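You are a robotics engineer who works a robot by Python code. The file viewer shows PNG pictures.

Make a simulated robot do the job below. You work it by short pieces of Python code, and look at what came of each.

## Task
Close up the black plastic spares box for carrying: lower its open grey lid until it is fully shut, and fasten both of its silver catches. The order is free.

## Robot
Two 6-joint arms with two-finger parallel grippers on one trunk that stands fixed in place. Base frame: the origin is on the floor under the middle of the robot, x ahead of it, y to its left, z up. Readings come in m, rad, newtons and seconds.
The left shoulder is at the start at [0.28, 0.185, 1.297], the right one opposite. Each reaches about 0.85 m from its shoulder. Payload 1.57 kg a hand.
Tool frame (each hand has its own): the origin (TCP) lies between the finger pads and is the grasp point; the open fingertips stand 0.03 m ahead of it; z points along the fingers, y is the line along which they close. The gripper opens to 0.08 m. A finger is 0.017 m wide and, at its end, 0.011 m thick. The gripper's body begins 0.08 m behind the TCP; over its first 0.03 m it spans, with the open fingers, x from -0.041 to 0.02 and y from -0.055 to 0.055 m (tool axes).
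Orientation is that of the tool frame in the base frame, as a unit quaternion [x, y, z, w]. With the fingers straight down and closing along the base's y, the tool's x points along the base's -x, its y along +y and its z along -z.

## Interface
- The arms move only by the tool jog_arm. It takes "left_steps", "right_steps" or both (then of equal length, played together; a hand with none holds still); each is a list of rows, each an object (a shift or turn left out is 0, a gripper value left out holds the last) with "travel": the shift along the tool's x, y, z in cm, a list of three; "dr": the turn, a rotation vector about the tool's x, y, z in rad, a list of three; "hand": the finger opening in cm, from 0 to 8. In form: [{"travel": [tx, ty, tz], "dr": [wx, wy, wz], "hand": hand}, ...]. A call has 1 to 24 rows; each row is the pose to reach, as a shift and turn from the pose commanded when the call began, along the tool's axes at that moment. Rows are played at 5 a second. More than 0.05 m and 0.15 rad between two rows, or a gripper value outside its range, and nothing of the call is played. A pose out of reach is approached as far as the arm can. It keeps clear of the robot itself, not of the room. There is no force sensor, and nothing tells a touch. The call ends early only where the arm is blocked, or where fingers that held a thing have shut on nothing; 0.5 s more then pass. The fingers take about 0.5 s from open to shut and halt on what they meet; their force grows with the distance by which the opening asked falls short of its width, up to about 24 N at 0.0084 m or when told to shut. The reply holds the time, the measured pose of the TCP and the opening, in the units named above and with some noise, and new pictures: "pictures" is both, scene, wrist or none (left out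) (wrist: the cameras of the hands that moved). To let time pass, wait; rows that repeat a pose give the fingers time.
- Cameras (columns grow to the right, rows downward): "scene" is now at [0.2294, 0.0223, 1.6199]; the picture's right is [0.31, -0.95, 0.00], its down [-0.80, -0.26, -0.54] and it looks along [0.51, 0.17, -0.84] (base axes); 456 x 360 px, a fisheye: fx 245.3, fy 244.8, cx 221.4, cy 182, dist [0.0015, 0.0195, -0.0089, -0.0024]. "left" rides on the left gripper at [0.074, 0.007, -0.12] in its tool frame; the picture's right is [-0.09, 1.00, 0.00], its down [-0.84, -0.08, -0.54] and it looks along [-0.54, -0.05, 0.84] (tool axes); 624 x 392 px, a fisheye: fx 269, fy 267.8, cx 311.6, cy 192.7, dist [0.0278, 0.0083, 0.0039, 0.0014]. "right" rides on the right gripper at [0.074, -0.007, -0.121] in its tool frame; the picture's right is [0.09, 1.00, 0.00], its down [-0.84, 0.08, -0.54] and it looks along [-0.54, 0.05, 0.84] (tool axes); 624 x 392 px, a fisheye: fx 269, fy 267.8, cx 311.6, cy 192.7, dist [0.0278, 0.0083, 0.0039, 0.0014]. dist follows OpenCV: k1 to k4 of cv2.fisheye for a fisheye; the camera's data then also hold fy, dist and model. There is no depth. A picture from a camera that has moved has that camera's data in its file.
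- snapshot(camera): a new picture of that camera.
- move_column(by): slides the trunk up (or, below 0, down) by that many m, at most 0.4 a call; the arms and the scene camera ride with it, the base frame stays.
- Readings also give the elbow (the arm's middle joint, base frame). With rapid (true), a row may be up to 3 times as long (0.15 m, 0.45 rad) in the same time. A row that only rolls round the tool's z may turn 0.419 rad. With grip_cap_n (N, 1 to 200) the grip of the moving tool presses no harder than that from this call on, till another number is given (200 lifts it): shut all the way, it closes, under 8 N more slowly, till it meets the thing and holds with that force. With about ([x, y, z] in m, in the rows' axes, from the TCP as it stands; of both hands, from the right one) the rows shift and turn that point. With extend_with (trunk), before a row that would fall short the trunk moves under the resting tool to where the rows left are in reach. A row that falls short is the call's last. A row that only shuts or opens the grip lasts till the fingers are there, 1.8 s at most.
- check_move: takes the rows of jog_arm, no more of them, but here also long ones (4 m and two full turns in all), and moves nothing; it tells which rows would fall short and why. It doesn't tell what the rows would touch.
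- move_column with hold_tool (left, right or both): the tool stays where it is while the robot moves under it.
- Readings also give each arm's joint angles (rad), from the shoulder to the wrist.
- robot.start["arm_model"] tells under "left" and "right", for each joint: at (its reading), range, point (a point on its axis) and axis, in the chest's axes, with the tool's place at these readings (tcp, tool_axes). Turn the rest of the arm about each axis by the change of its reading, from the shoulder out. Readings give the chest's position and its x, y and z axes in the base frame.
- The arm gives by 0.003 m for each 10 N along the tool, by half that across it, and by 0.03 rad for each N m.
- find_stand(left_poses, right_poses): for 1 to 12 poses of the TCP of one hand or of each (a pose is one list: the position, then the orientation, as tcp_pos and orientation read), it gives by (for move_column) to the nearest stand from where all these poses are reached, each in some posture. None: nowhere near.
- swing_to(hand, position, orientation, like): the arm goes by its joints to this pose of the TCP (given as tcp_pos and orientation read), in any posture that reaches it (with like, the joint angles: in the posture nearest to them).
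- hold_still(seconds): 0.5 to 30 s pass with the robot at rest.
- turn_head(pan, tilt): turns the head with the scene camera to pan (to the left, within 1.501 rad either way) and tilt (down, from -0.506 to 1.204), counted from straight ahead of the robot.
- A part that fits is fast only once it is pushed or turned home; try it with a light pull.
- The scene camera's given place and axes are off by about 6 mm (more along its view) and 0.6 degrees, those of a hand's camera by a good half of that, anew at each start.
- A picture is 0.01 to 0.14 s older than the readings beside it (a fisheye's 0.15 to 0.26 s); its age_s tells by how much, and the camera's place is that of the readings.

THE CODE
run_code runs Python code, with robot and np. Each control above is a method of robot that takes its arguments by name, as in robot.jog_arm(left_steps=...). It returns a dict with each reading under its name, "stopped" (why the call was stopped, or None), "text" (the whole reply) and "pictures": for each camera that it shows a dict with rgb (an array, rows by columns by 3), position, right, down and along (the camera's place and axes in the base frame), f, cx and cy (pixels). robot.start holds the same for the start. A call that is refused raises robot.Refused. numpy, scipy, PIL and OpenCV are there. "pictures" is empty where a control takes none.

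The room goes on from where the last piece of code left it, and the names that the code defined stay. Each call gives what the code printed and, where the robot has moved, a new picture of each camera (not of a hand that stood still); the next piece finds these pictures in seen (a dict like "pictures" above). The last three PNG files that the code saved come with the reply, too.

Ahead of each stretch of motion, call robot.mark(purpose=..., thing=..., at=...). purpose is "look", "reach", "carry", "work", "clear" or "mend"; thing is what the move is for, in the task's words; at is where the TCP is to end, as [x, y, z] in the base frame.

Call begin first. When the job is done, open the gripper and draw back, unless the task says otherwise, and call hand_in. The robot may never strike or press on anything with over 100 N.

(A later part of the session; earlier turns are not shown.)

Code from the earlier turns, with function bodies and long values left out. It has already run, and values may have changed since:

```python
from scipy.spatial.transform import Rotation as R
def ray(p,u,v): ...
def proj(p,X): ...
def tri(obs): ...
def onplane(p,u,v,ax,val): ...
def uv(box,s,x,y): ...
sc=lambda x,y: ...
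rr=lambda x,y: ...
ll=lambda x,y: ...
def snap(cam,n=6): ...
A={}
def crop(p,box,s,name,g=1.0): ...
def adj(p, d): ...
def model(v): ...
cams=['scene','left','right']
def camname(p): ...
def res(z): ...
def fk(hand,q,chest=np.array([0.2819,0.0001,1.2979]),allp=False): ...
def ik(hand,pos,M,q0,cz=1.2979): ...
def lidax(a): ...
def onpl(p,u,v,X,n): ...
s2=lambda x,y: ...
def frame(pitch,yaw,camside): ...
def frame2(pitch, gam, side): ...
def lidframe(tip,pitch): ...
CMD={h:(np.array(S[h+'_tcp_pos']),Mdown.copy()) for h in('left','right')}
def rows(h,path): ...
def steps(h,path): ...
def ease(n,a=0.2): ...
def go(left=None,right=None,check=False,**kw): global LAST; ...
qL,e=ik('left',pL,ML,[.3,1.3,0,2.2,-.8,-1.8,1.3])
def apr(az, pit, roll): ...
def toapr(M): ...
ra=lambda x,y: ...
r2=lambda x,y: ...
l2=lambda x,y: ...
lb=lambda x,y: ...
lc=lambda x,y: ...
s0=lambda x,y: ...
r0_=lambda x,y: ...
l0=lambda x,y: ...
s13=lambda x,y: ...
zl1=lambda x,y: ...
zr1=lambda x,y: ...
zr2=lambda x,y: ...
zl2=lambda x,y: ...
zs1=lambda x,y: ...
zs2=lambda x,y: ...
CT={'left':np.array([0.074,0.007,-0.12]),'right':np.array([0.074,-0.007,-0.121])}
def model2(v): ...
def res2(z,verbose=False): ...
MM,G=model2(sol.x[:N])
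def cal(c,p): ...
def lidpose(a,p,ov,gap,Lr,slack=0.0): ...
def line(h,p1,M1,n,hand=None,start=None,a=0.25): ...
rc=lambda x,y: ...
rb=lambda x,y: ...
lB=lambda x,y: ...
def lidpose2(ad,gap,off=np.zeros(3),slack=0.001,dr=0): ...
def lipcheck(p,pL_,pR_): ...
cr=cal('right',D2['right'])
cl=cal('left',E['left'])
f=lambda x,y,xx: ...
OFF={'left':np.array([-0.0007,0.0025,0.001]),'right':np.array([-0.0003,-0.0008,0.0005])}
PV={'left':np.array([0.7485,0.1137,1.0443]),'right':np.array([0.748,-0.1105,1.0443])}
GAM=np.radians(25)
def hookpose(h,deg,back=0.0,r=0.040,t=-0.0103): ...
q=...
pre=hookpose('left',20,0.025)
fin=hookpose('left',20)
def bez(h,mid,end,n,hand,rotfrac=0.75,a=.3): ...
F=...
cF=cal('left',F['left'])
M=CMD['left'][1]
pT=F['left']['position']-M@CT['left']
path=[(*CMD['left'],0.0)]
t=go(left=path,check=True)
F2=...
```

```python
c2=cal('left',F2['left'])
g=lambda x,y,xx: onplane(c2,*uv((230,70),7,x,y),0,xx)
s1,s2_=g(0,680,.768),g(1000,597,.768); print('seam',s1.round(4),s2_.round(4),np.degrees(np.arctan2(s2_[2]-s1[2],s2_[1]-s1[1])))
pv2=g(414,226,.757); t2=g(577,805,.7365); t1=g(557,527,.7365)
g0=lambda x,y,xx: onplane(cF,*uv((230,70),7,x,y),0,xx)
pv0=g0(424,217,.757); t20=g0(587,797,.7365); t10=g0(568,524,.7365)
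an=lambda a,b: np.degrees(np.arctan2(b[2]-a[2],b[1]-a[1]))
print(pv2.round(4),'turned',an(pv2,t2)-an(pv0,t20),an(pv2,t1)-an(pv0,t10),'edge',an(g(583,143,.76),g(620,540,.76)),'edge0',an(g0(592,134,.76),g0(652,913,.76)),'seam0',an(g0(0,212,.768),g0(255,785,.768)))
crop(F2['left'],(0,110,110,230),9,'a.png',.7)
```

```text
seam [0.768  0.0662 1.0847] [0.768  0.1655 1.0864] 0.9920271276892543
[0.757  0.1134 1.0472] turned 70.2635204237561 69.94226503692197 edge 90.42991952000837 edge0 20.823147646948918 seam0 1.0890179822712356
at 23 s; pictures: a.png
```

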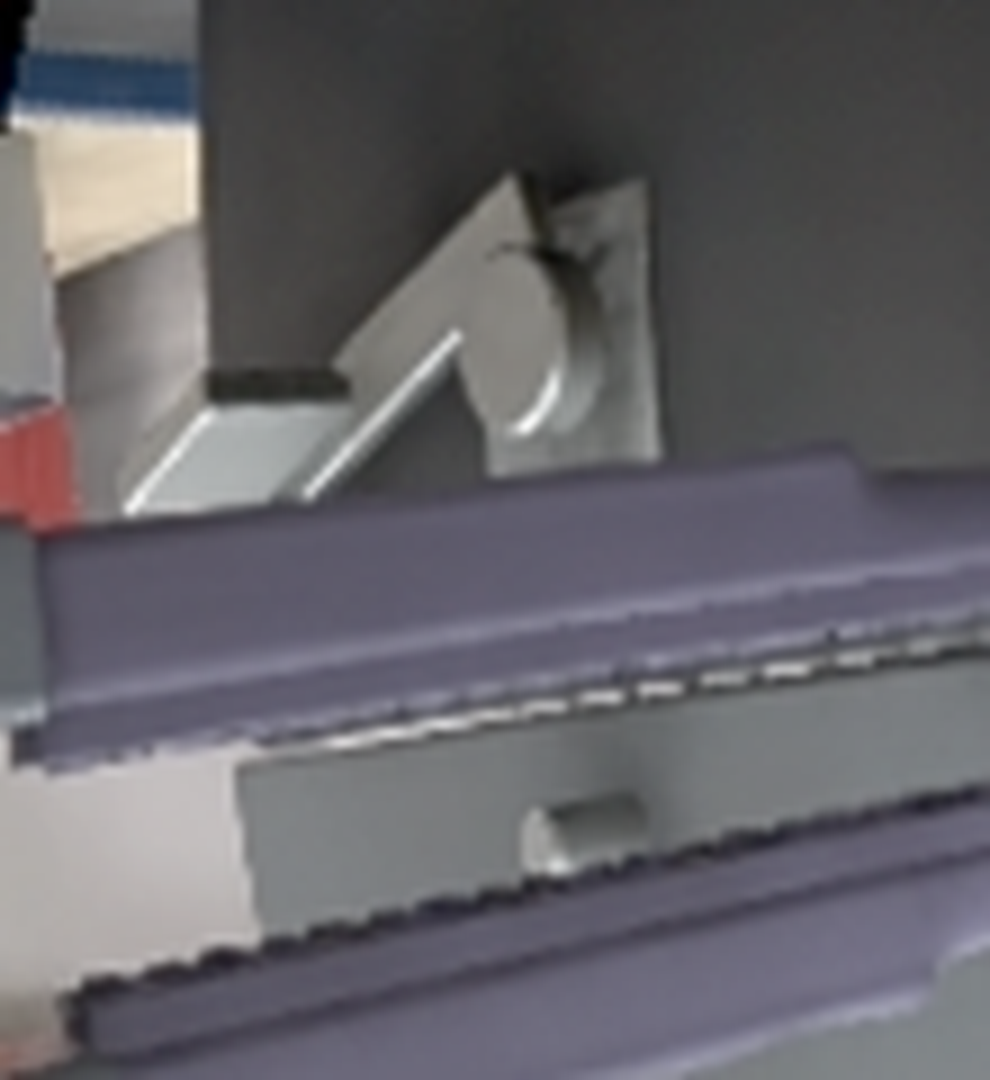

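```python
k_=lambda x,y,xx: onplane(c2,*uv((0,110),9,x,y),0,xx)
print('R edge',180-an(k_(460,335,.759),k_(305,495,.759)),180-an(k_(515,175,.759),k_(335,362,.759)),'seam',180-an(k_(900,655,.7675),k_(260,757,.7675)),k_(510,340,.757).round(4),k_(208,385,.7365).round(4))
print('plate',onplane(cr,*uv((180,240),12,130,187),0,.766).round(4),onplane(cr,*uv((180,240),12,530,265),0,.766).round(4))
print(tri([(cr,*uv((180,240),12,130,187)),(c2,*uv((0,110),9,648,178))]))
print('tab1R',tri([(c2,*uv((0,110),9,208,398)),(cal('right',A['right']),*zr1(848,505)[2:]),(cal('left',A['left']),*zl2(793,826)[2:])]))
print('tab2R',tri([(c2,*uv((0,110),9,120,515)),(cal('right',A['right']),*zr1(722,503)[2:]),(cal('left',A['left']),*zl2(692,862)[2:])]))
def tippath(h,ctrl,Mend,n,hand,rot=lambda s:s,a=.25):
    p0,M0=CMD[h]; P=[p0+.03*M0[:,2]]+[np.array(c) for c in ctrl]; w=R.from_matrix(M0.T@Mend).as_rotvec(); out=[]
    for s in ease(n,a):
        Q=list(P)
        while len(Q)>1: Q=[(1-s)*x+s*y for x,y in zip(Q,Q[1:])]
        M=M0@R.from_rotvec(w*rot(s)).as_matrix(); out.append((Q[0]-.03*M[:,2],M,hand))
    return out
fin=hookpose('right',20); ft=fin[0]+.03*fin[1][:,2]
pR_=tippath('right',[[0.70,-0.03,1.09],[0.70,-0.12,1.06],ft-0.05*fin[1][:,2],ft],fin[1],14,1.8,lambda s:min(1,s/.55))
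Ml=apr(np.radians(-30),np.radians(18),np.radians(-10))
pL_=tippath('left',[[0.70,0.125,1.08],[0.675,0.21,1.08]],Ml,14,3.0)
for h,pp in(('right',pR_),('left',pL_)):
    q=LAST[h+'_joint angles']; print(steps(h,pp))
    for w in pp:
        q,e=ik(h,w[0],w[1],q); print((w[0]+.03*w[1][:,2]).round(4),q.round(2),round(e,4))
print(go(pL_,pR_,check=True))
```

```text
R edge 18.725426285800523 18.95017265208756 seam 359.302694785314 [ 0.757  -0.103   1.0441] [ 0.7365 -0.1304  1.0435]
plate [ 0.766  -0.0964  1.0291] [ 0.766  -0.0966  1.0581]
(array([ 0.77351628, -0.09975659,  1.02628512]), [array([ 1.8, -0.9]), array([-1.3, -1.1])])
tab1R (array([ 0.73740611, -0.1413194 ,  1.04256125]), [array([-4.8, -0.5]), array([0.4, 0.7]), array([0.7, 1. ])])
tab2R (array([ 0.73800523, -0.16659928,  1.05025595]), [array([-5.4, -1.3]), array([0.7, 1.6]), array([0.3, 0.7])])
(np.float64(0.022204502981917566), 0.06221539155379461)
[ 0.7586 -0.0159  1.0854] [-0.34  1.23  0.    2.27 -0.   -1.91  1.57] 0.0
[ 0.7496 -0.0195  1.0856] [-0.33  1.23  0.    2.31 -0.02 -1.94  1.54] 0.0
[ 0.7369 -0.0281  1.0848] [-0.3   1.23  0.    2.36 -0.07 -1.97  1.48] 0.0
[ 0.7236 -0.0446  1.0818] [-0.23  1.24  0.    2.41 -0.16 -2.01  1.37] 0.0005
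[ 0.7147 -0.0642  1.0774] [-0.12  1.25  0.    2.44 -0.29 -2.01  1.24] 0.0018
[ 0.7095 -0.0851  1.0723] [-0.01  1.26  0.    2.45 -0.43 -1.99  1.11] 0.0
[ 0.7076 -0.1055  1.0671] [ 0.11  1.26  0.    2.45 -0.55 -1.93  0.99] 0.0
[ 0.7087 -0.124   1.0622] [ 0.2   1.26  0.    2.44 -0.64 -1.88  0.93] 0.0
[ 0.7127 -0.1391  1.0579] [ 0.27  1.26  0.    2.41 -0.7  -1.83  0.92] 0.0
[ 0.7196 -0.1496  1.0543] [ 0.31  1.26  0.    2.37 -0.73 -1.79  0.93] 0.0
[ 0.7297 -0.1545  1.0513] [ 0.31  1.26  0.    2.33 -0.73 -1.76  0.96] 0.0
[ 0.7392 -0.1539  1.0493] [ 0.3   1.25  0.    2.3  -0.72 -1.74  0.98] 0.0
[ 0.7459 -0.1518  1.0482] [ 0.28  1.25  0.    2.28 -0.7  -1.73  1.  ] 0.0
[ 0.7483 -0.1508  1.0478] [ 0.28  1.25  0.    2.28 -0.69 -1.73  1.01] 0.0
(np.float64(0.015634075091563043), 0.04776101854296973)
[0.7479 0.1213 1.0833] [-0.26  0.87  0.    2.49  0.24 -1.35  0.05] 0.0
[0.744  0.1218 1.083 ] [-0.24  0.88  0.    2.51  0.2  -1.38  0.06] 0.0
[0.7376 0.1233 1.0826] [-0.21  0.89  0.    2.54  0.13 -1.42  0.06] 0.0
[0.7291 0.1266 1.0821] [-0.15  0.91  0.    2.57  0.03 -1.48  0.05] 0.0002
[0.721  0.1314 1.0816] [-0.07  0.94  0.    2.57 -0.09 -1.52  0.02] 0.007
[0.7133 0.1376 1.0812] [ 0.02  0.96  0.    2.57 -0.22 -1.55 -0.01] 0.0115
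[0.7061 0.1453 1.0808] [ 0.12  0.98  0.    2.57 -0.37 -1.57 -0.06] 0.0133
[0.6992 0.1544 1.0806] [ 0.23  1.    0.    2.57 -0.52 -1.56 -0.1 ] 0.0123
[0.6929 0.165  1.0803] [ 0.34  1.    0.    2.57 -0.66 -1.54 -0.14] 0.0084
[0.6869 0.177  1.0802] [ 0.44  1.    0.    2.57 -0.79 -1.51 -0.17] 0.0018
[0.6814 0.1905 1.0801] [ 0.55  1.    0.    2.54 -0.93 -1.46 -0.17] 0.0
[0.6778 0.201  1.08  ] [ 0.62  1.    0.    2.5  -1.04 -1.42 -0.16] 0.0
[0.6757 0.2077 1.08  ] [ 0.66  1.    0.    2.48 -1.1  -1.4  -0.14] 0.0
[0.675 0.21  1.08 ] [ 0.67  1.    0.    2.47 -1.12 -1.39 -0.13] 0.0
left hand would fall short: row 5, 6, 7, 8, 9, 10, 11, 12, 13, 14 (row 5: joint 3 at its end (1 is at the shoulder); short by 0.011 m and 0.052 rad; another posture of the arm reaches the last pose; with extend_with the robot looks for a place from which the rows are in reach)
at 23 s; pictures: scene
```

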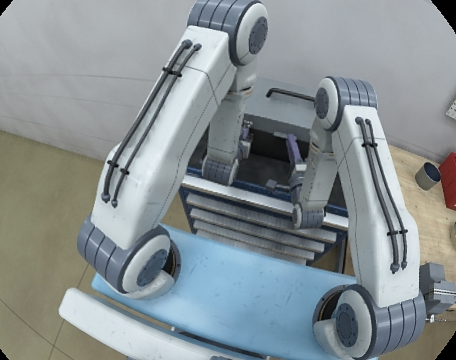

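```python
PV['right']=np.array([0.749,-0.1105,1.0440])
fin=hookpose('right',20); ft=fin[0]+.03*fin[1][:,2]
pR0=tippath('right',[[0.705,-0.03,1.09],[0.705,-0.12,1.06],ft-0.05*fin[1][:,2],ft],fin[1],14,1.8,lambda s:min(1,s/.55))
pR_=[]
for w,s in zip(pR0,ease(14,.25)):
    tip=w[0]+.03*w[1][:,2]; M=R.from_euler('y',0.06*np.sin(np.pi*min(1,s/.8))).as_matrix()@w[1]; pR_.append((tip-.03*M[:,2],M,1.8))
Ml=apr(np.radians(-30),np.radians(14),np.radians(-10))
pL_=tippath('left',[[0.70,0.125,1.075],[0.68,0.21,1.065]],Ml,14,2.5,lambda s:min(1,s/.65))
pL_=[(*CMD['left'],2.5)]+pL_; pR_=[(*CMD['right'],1.8)]+pR_
for h,pp in(('right',pR_),('left',pL_)):
    q=LAST[h+'_joint angles']; Q=[]
    for w in pp:
        q,e=ik(h,w[0],w[1],q); Q.append(np.r_[q,e])
    print(steps(h,pp),np.min(Q,0).round(3),np.max(Q,0).round(3))
t=go(pL_,pR_,check=True); print(t)
if 'every row' in t:
    robot.mark(purpose='reach',thing='tab of the right silver catch (left hand lets go and draws back)',at=[float(v) for v in pR_[-1][0]])
    r=go(pL_,pR_)
    F3={c:snap(c,4)[0] for c in cams}
    crop(F3['right'],(230,70,390,230),7,'a.png',.7); crop(F3['left'],(180,20,380,220),5,'b.png',.7)
```

```text
(np.float64(0.022152223028751614), 0.06460227051268559) [-0.339  1.202  0.     2.262 -0.731 -1.942  0.937  0.   ] [ 3.120e-01  1.255e+00  0.000e+00  2.473e+00 -1.000e-03 -1.723e+00
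  1.576e+00  0.000e+00]
(np.float64(0.014406759155146753), 0.07735927490582907) [-0.267  0.868  0.     2.4   -1.139 -1.637 -0.182  0.   ] [ 0.676  1.114  0.     2.563  0.252 -1.341  0.057  0.   ]
every row is in reach
left pos [0.6569, 0.2254, 1.0731] err mm [2.1 0.8 0.8] rot err [ 0.001 -0.001  0.003] open 0.0247 q [0.672, 1.107, 0.0, 2.402, -1.134, -1.473, -0.168]
right pos [0.7227, -0.1619, 1.0523] err mm [0.6 0.8 0.5] rot err [ 0.001  0.001 -0.001] open 0.0185 q [0.271, 1.244, 0.0, 2.278, -0.684, -1.721, 1.014]
stopped None clock 27.1 chest [0.2819, 0.0, 1.2979]
at 27 s; pictures: scene, right, left, a.png, b.png
```

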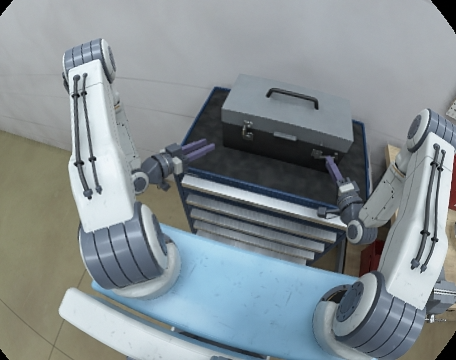

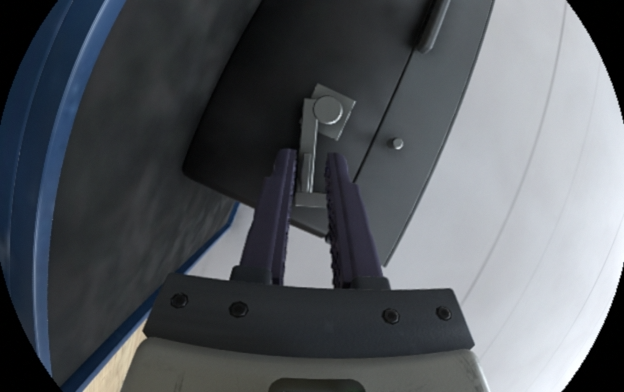

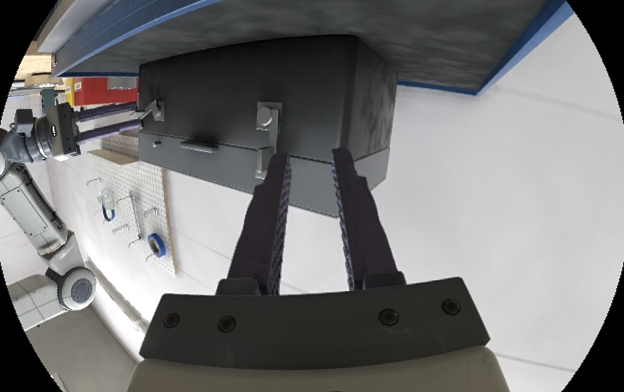

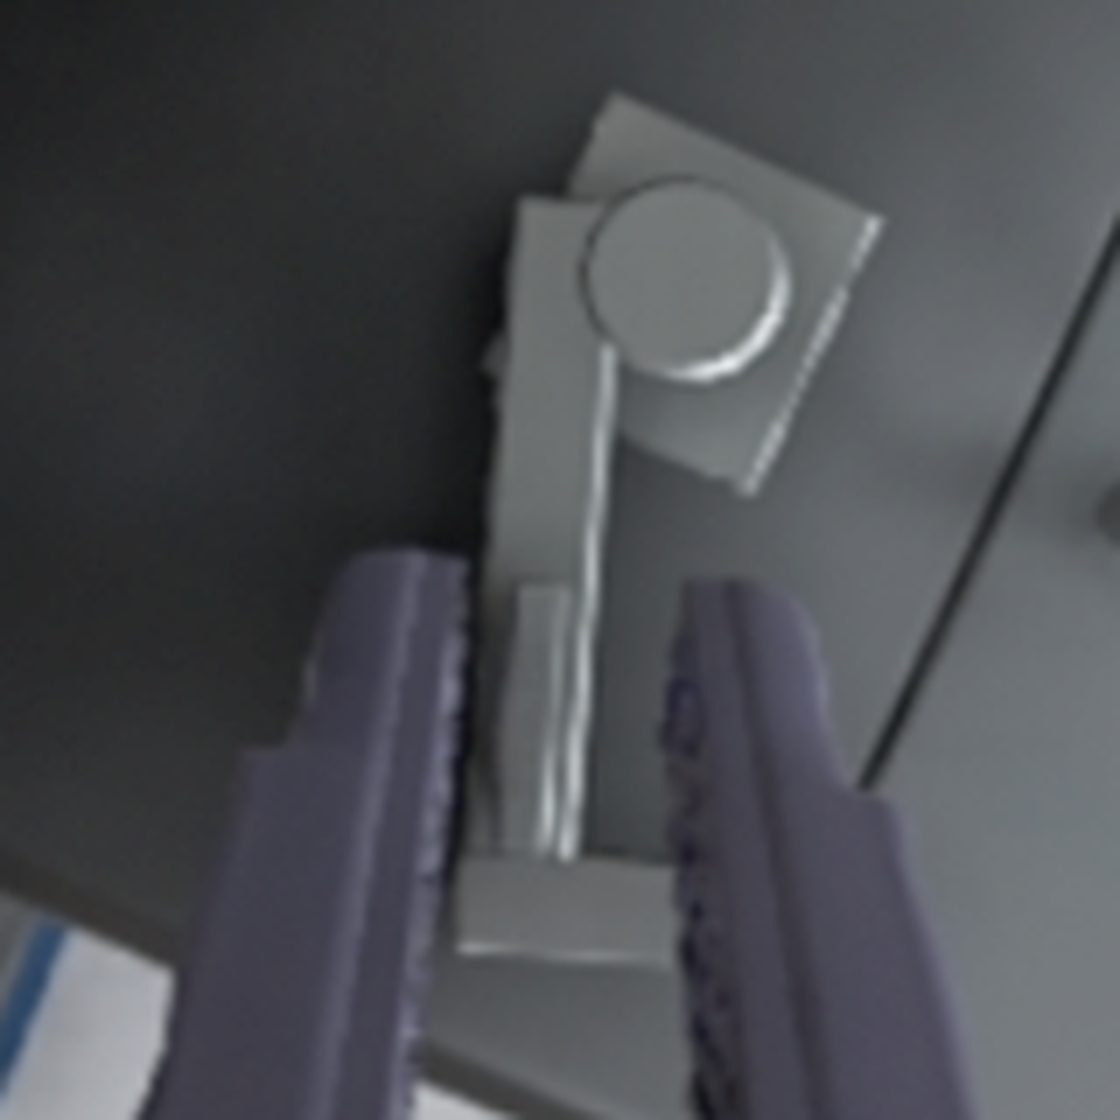

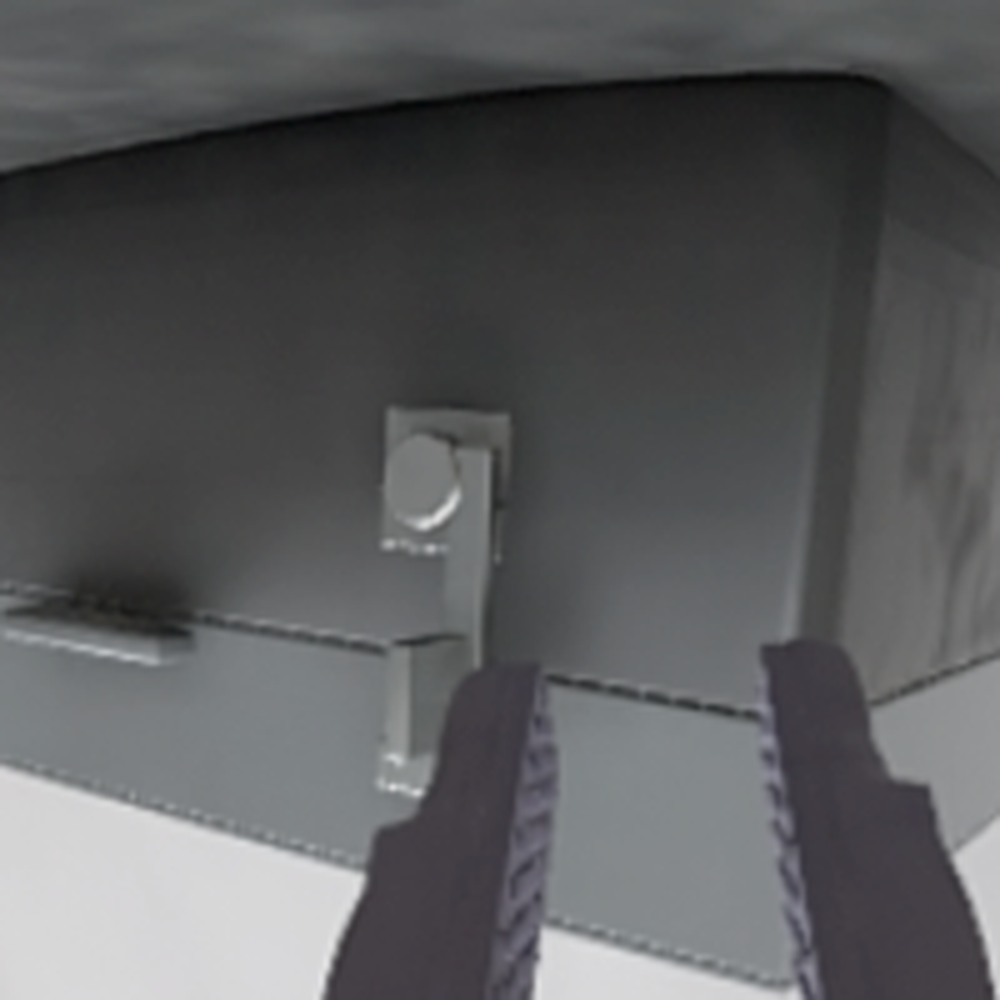

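```python
c3=cal('right',F3['right']); M=CMD['right'][1]; pT=F3['right']['position']-M@CT['right']; print((pT-CMD['right'][0]).round(4))
for dx in(0,0.003):
    h_=lambda x,y,xx: onplane(c3,*uv((230,70),7,x,y),0,xx+dx)
    pv3=h_(682,275,.757); print('piv',pv3.round(4),'tab',h_(540,586,.7365).round(4),h_(522,856,.7365).round(4),'len',np.linalg.norm(h_(517,196,.76)-h_(457,953,.76)).round(4),'ang',180-an(h_(517,196,.76),h_(457,953,.76)),'seam',180-an(h_(1119,225,.768),h_(872,785,.768)))
    print('pin',onplane(c3,398.2,143.3,0,.755+dx).round(4))
print('left len',np.linalg.norm(g0(592,134,.76)-g0(652,913,.76)))
raw=F3['right']; print('uncal',onplane(raw,*uv((230,70),7,682,275),0,.757).round(4), onplane(F['left'],*uv((230,70),7,424,217),0,.757).round(4))
print(tri([(c3,*uv((230,70),7,612,91)),(cr,*uv((180,240),12,130,187))]))
crop(F3['left'],(100,85,180,155),12,'a.png',.7); crop(F3['scene'],(295,130,355,185),16,'b.png',.8); crop(F3['scene'],(225,105,275,150),16,'c.png',.8)
```

```text
[0.     0.0011 0.0008]
piv [ 0.757  -0.1118  1.0433] tab [ 0.7365 -0.1451  1.0432] [ 0.7365 -0.1666  1.0514] len 0.0745 ang 19.965254498729024 seam 0.6751709865616817
pin [ 0.755  -0.1117  1.0971]
piv [ 0.76   -0.1112  1.0433] tab [ 0.7395 -0.145   1.0433] [ 0.7395 -0.167   1.0515] len 0.0758 ang 19.965254498729024 seam 0.6751709865613691
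pin [ 0.758  -0.1111  1.0981]
left len 0.07359066054222027
uncal [ 0.757  -0.1136  1.0427] [0.757  0.1115 1.0452]
(array([ 0.76524527, -0.09589833,  1.02933405]), [array([0.2, 0.3]), array([-0.2, -0.1])])
at 27 s; pictures: a.png, b.png, c.png
```

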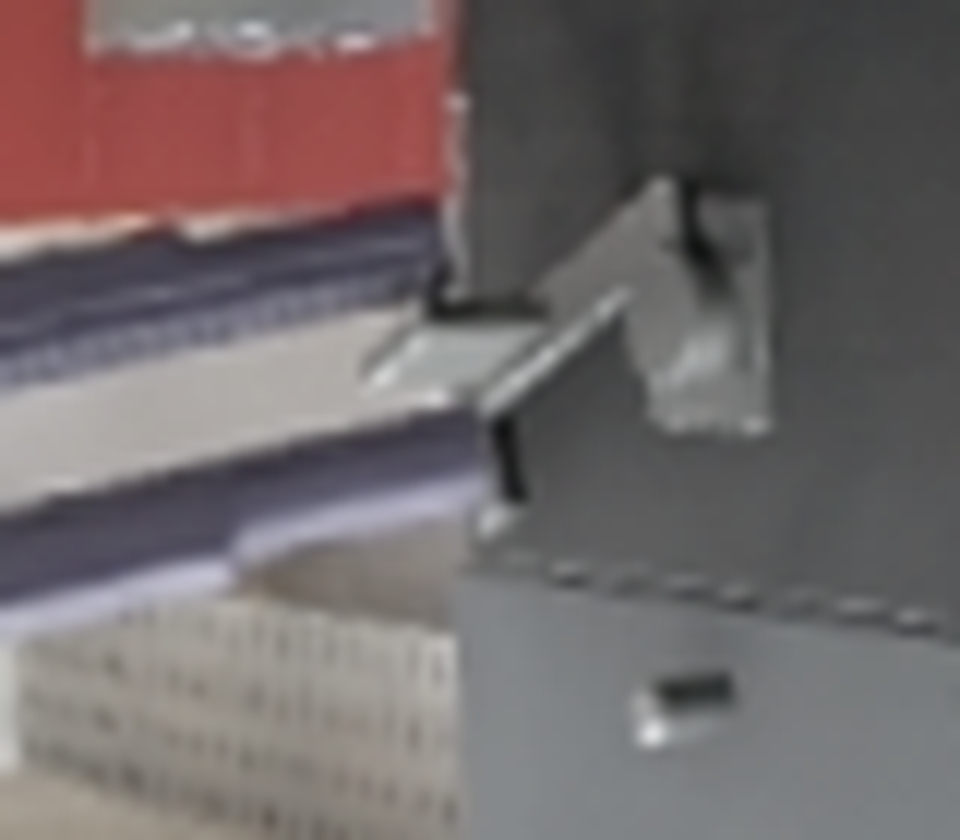

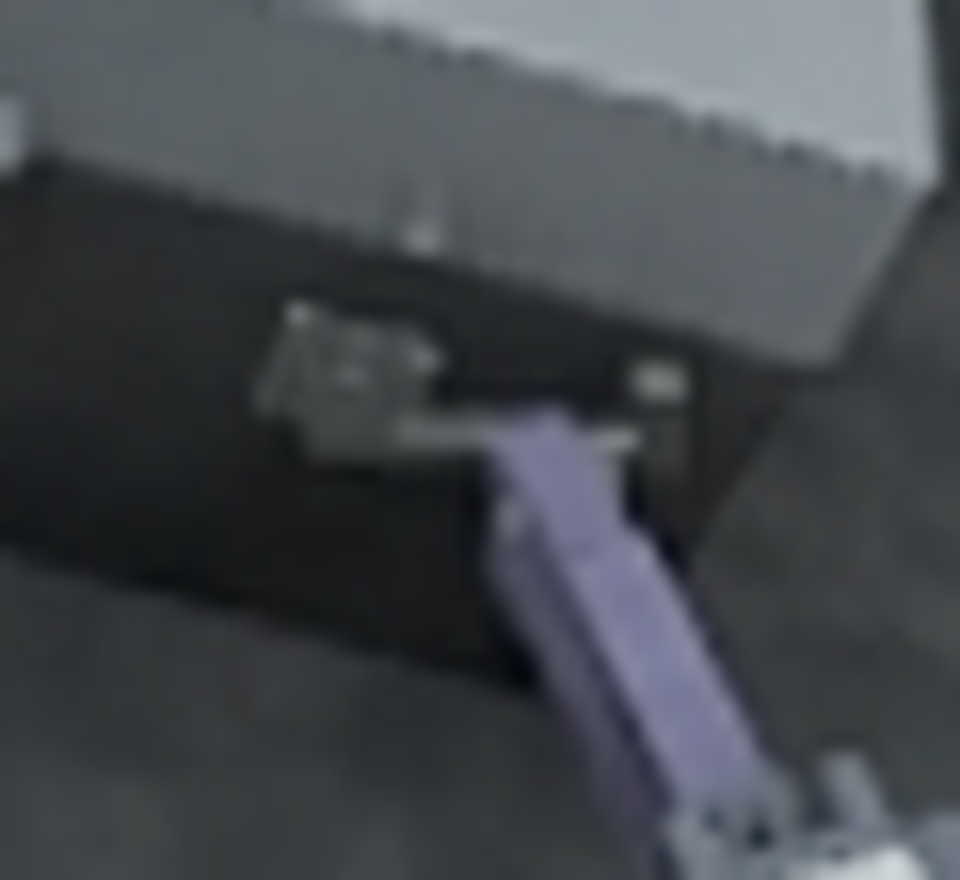

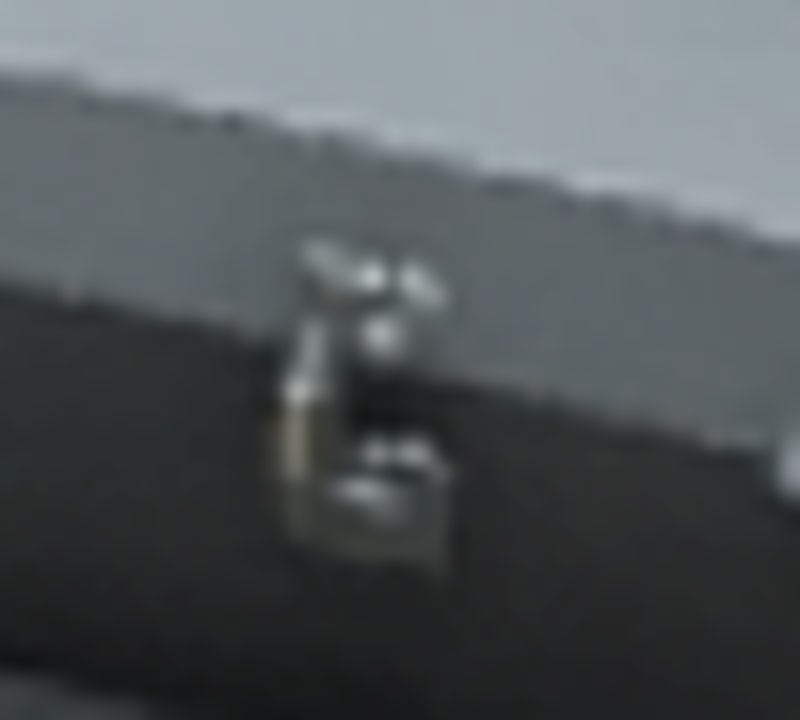

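```python
OFF['right']=np.zeros(3); PV['right']=np.array([0.749,-0.1122,1.0426])
path=[(*hookpose('right',20),1.8),(*hookpose('right',20),0.0)]
for s in ease(13,0.25):
    path.append((*hookpose('right',20+71*s),0.0))
t=go(right=path,check=True); print(t)
if 'every row' in t:
    robot.mark(purpose='work',thing='right silver catch: swing it over its pin',at=[float(v) for v in path[-1][0]])
    r=go(right=path,grip_cap_n=8)
    F4={c:snap(c,4)[0] for c in cams}
    crop(F4['right'],(230,70,390,230),7,'a.png',.7); crop(F4['left'],(110,90,190,160),12,'b.png',.7)
```

```text
every row is in reach
right pos [0.722, -0.123, 1.0962] err mm [ 0.2 -1.4  0.7] rot err [ 0.002 -0.002 -0.005] open 0.0051 q [-0.269, 0.864, 0.0, 2.492, 0.262, -1.342, 0.044]
stopped None clock 31.3 chest [0.2818, 0.0, 1.298]
at 31 s; pictures: scene, right, a.png, b.png
```

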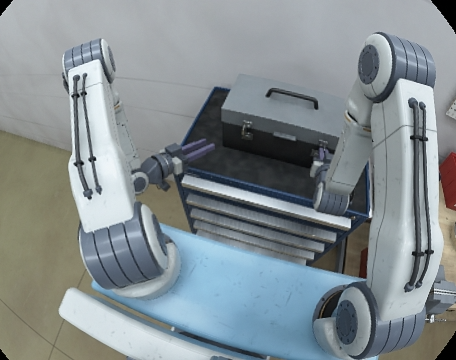

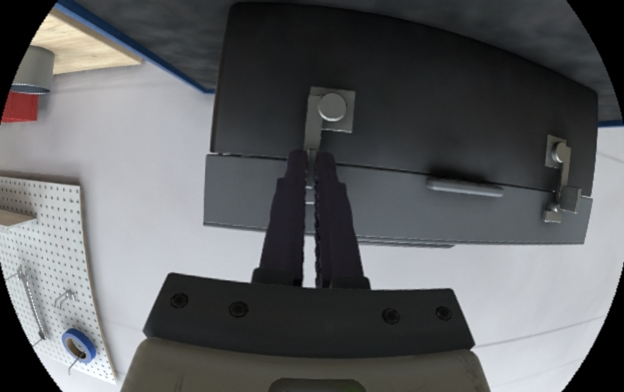

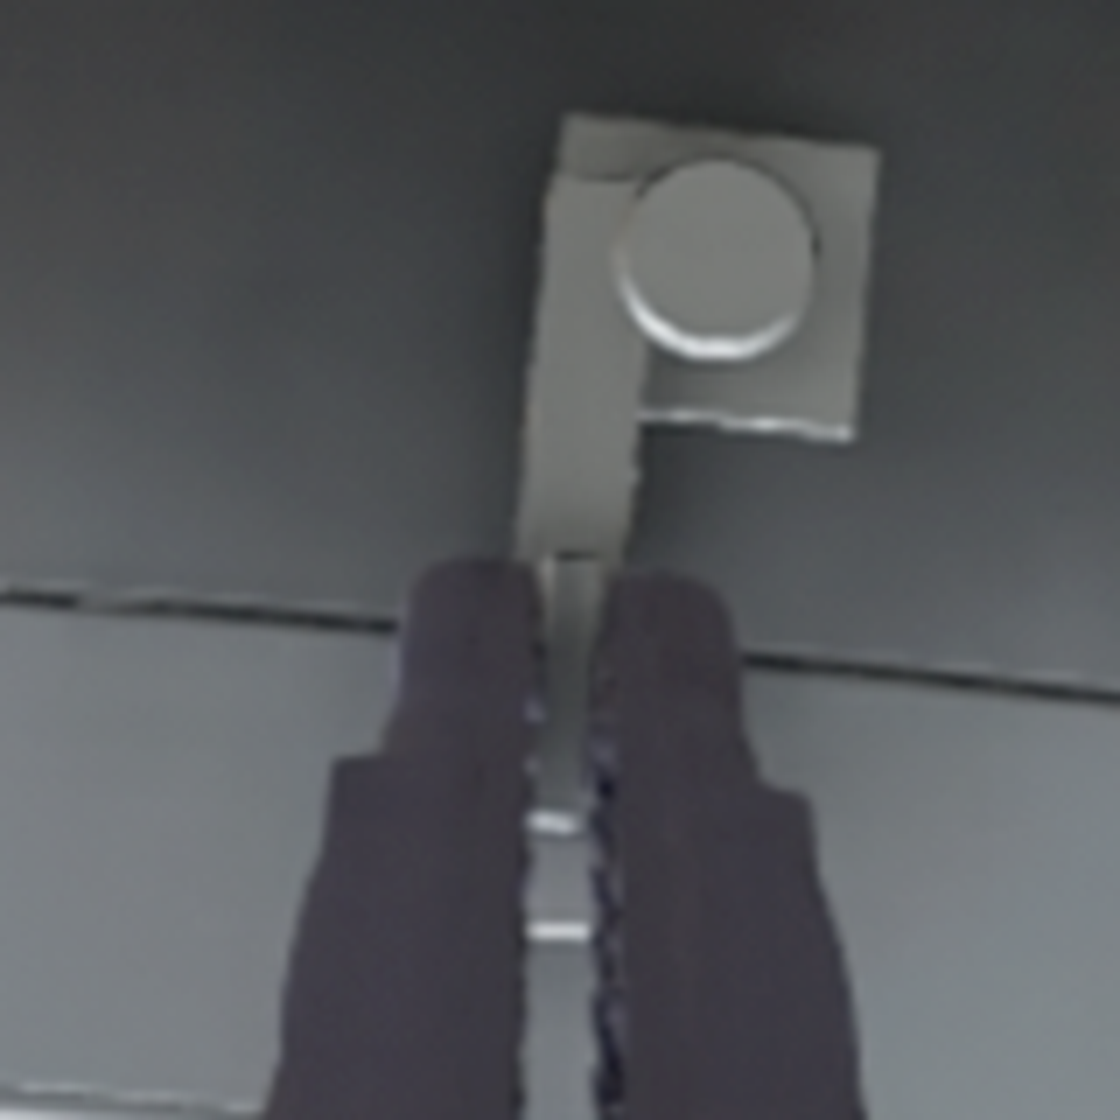

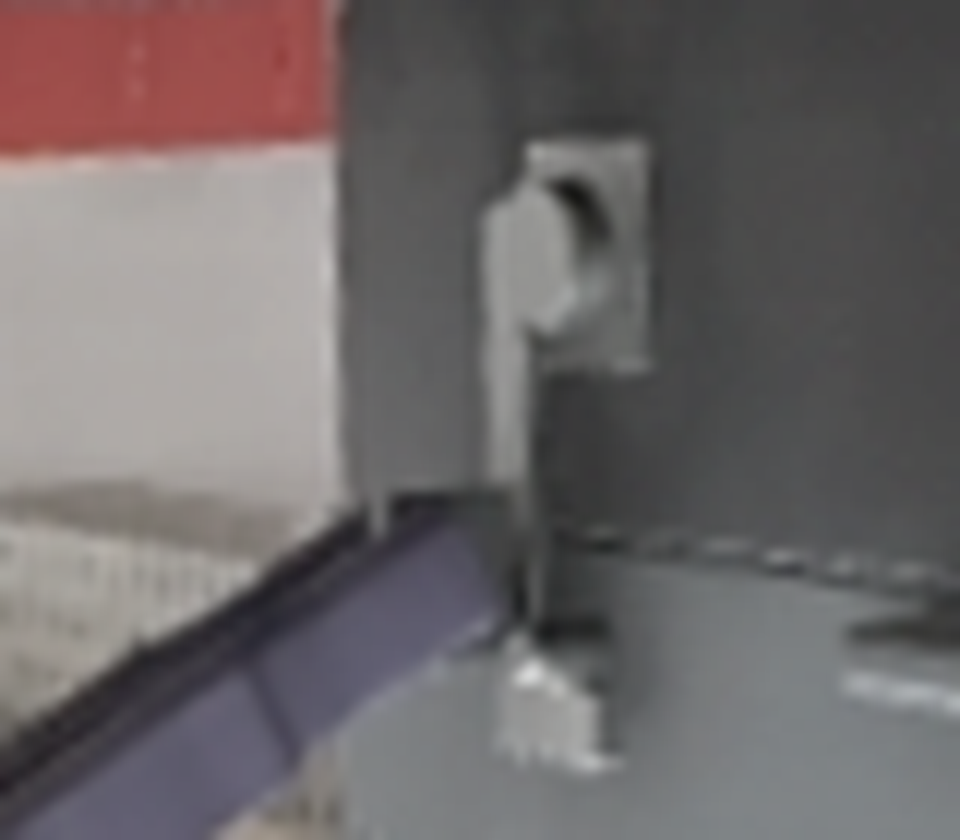

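```python
Mr=apr(np.radians(30),np.radians(13),np.radians(10))
pp=tippath('right',[[0.70,-0.127,1.073],[0.675,-0.215,1.07]],Mr,11,2.5,lambda s:min(1,s/.6))
pp=[(*CMD['right'],2.5)]+[(w[0],w[1],2.5 if i<5 else 8) for i,w in enumerate(pp)]
t=go(right=pp,check=True); print(t,steps('right',pp))
if 'every row' in t:
    robot.mark(purpose='clear',thing='right silver catch',at=[float(v) for v in pp[-1][0]])
    r=go(right=pp)
    F5={c:snap(c,6)[0] for c in cams}
    crop(F5['right'],(260,60,510,220),5,'a.png',.7); crop(F5['left'],(120,60,370,220),5,'b.png',.7); crop(F5['scene'],(205,60,370,185),7,'c.png',.8)
    for k in('FL bot','FR bot','pivL','pivR'): print(k,((proj(cal('scene',F5['scene']),MM[k])-[205,60]+.5)*7).round())
```

```text
every row is in reach (np.float64(0.01789017103583309), 0.10941565280569933)
right pos [0.6498, -0.227, 1.0775] err mm [0.1 2.6 0.8] rot err [0.    0.002 0.003] open 0.08 q [0.707, 1.108, 0.0, 2.409, -1.175, -1.48, -0.182]
stopped None clock 34.4 chest [0.2819, 0.0, 1.2979]
FL bot [124. 604.]
FR bot [891. 806.]
pivL [299. 546.]
pivR [774. 670.]
at 34 s; pictures: scene, right, a.png, b.png, c.png
```

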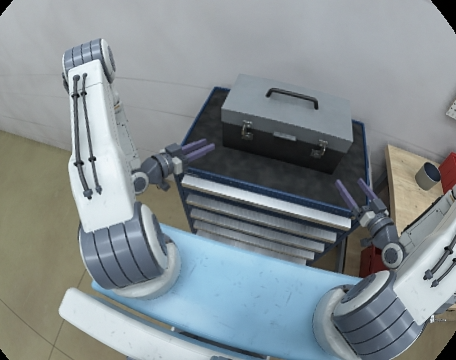

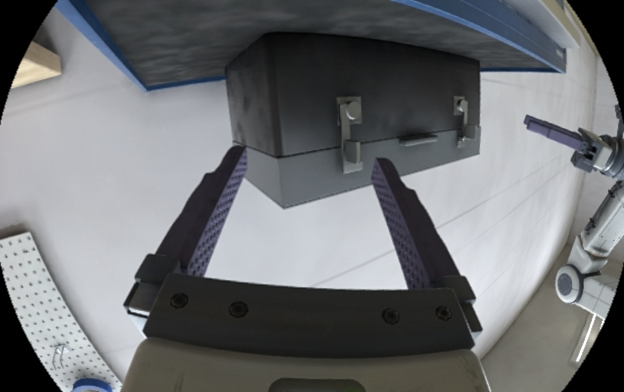

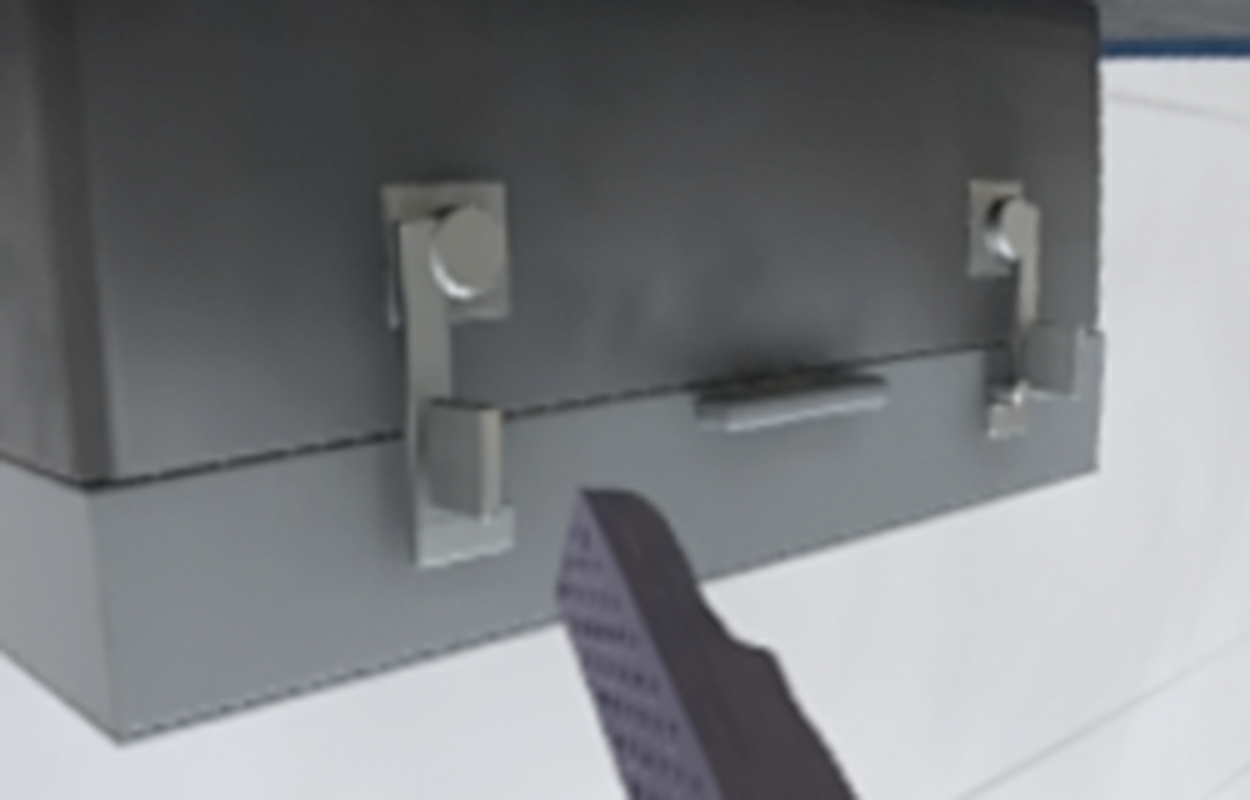

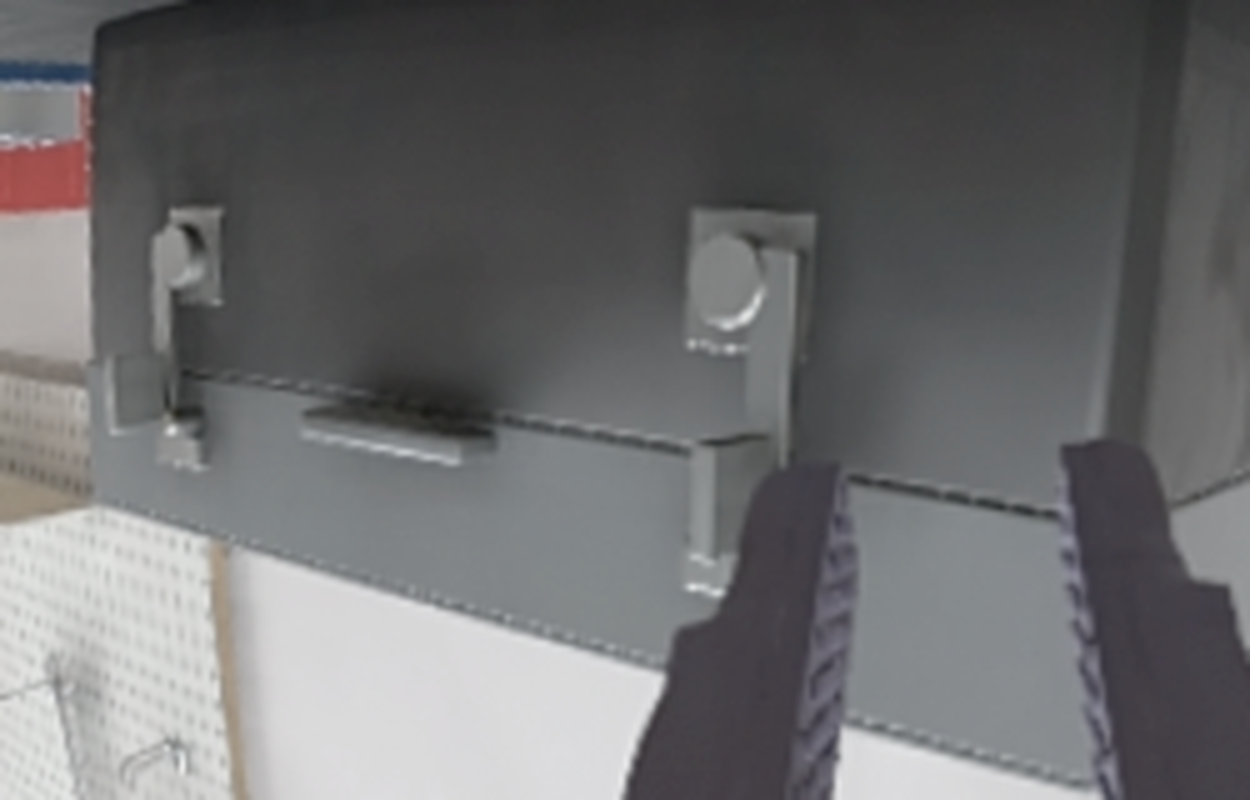

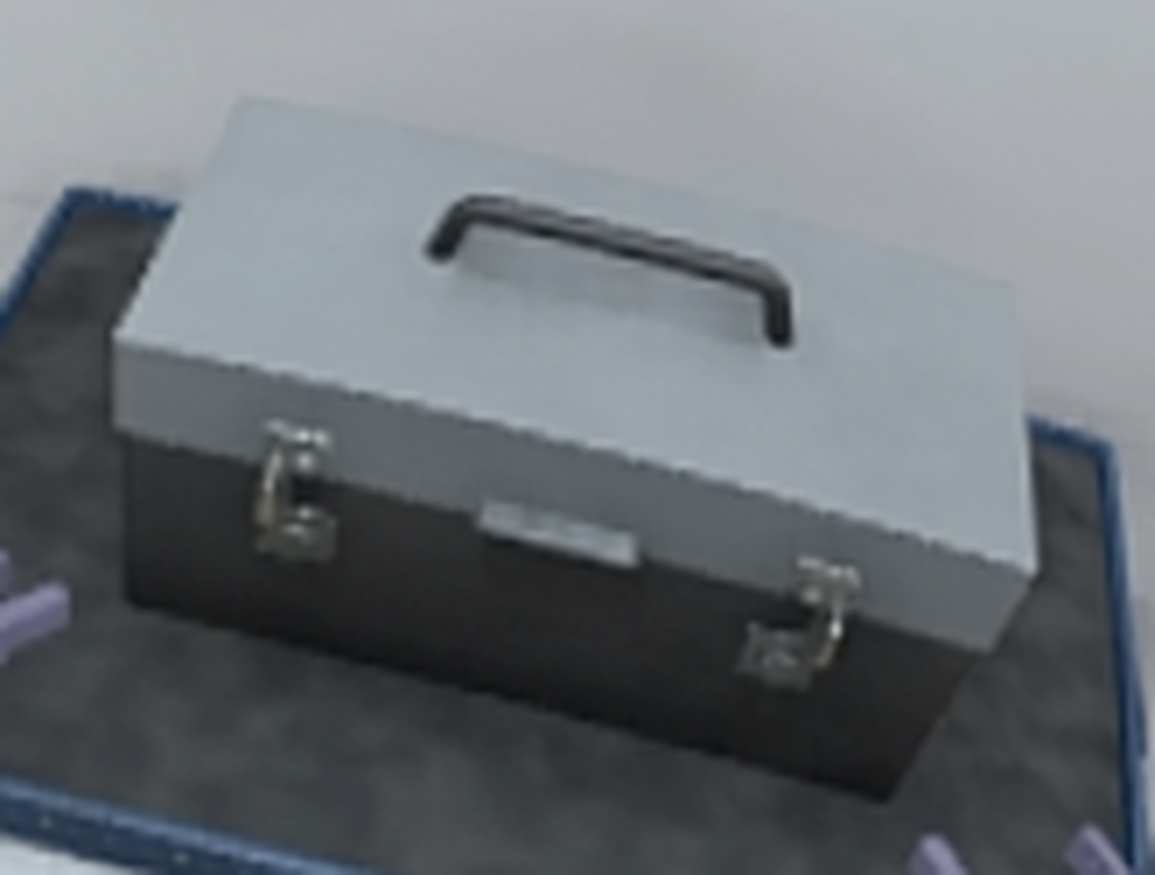

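Request:
hand_in()

```text
Handed in.
```

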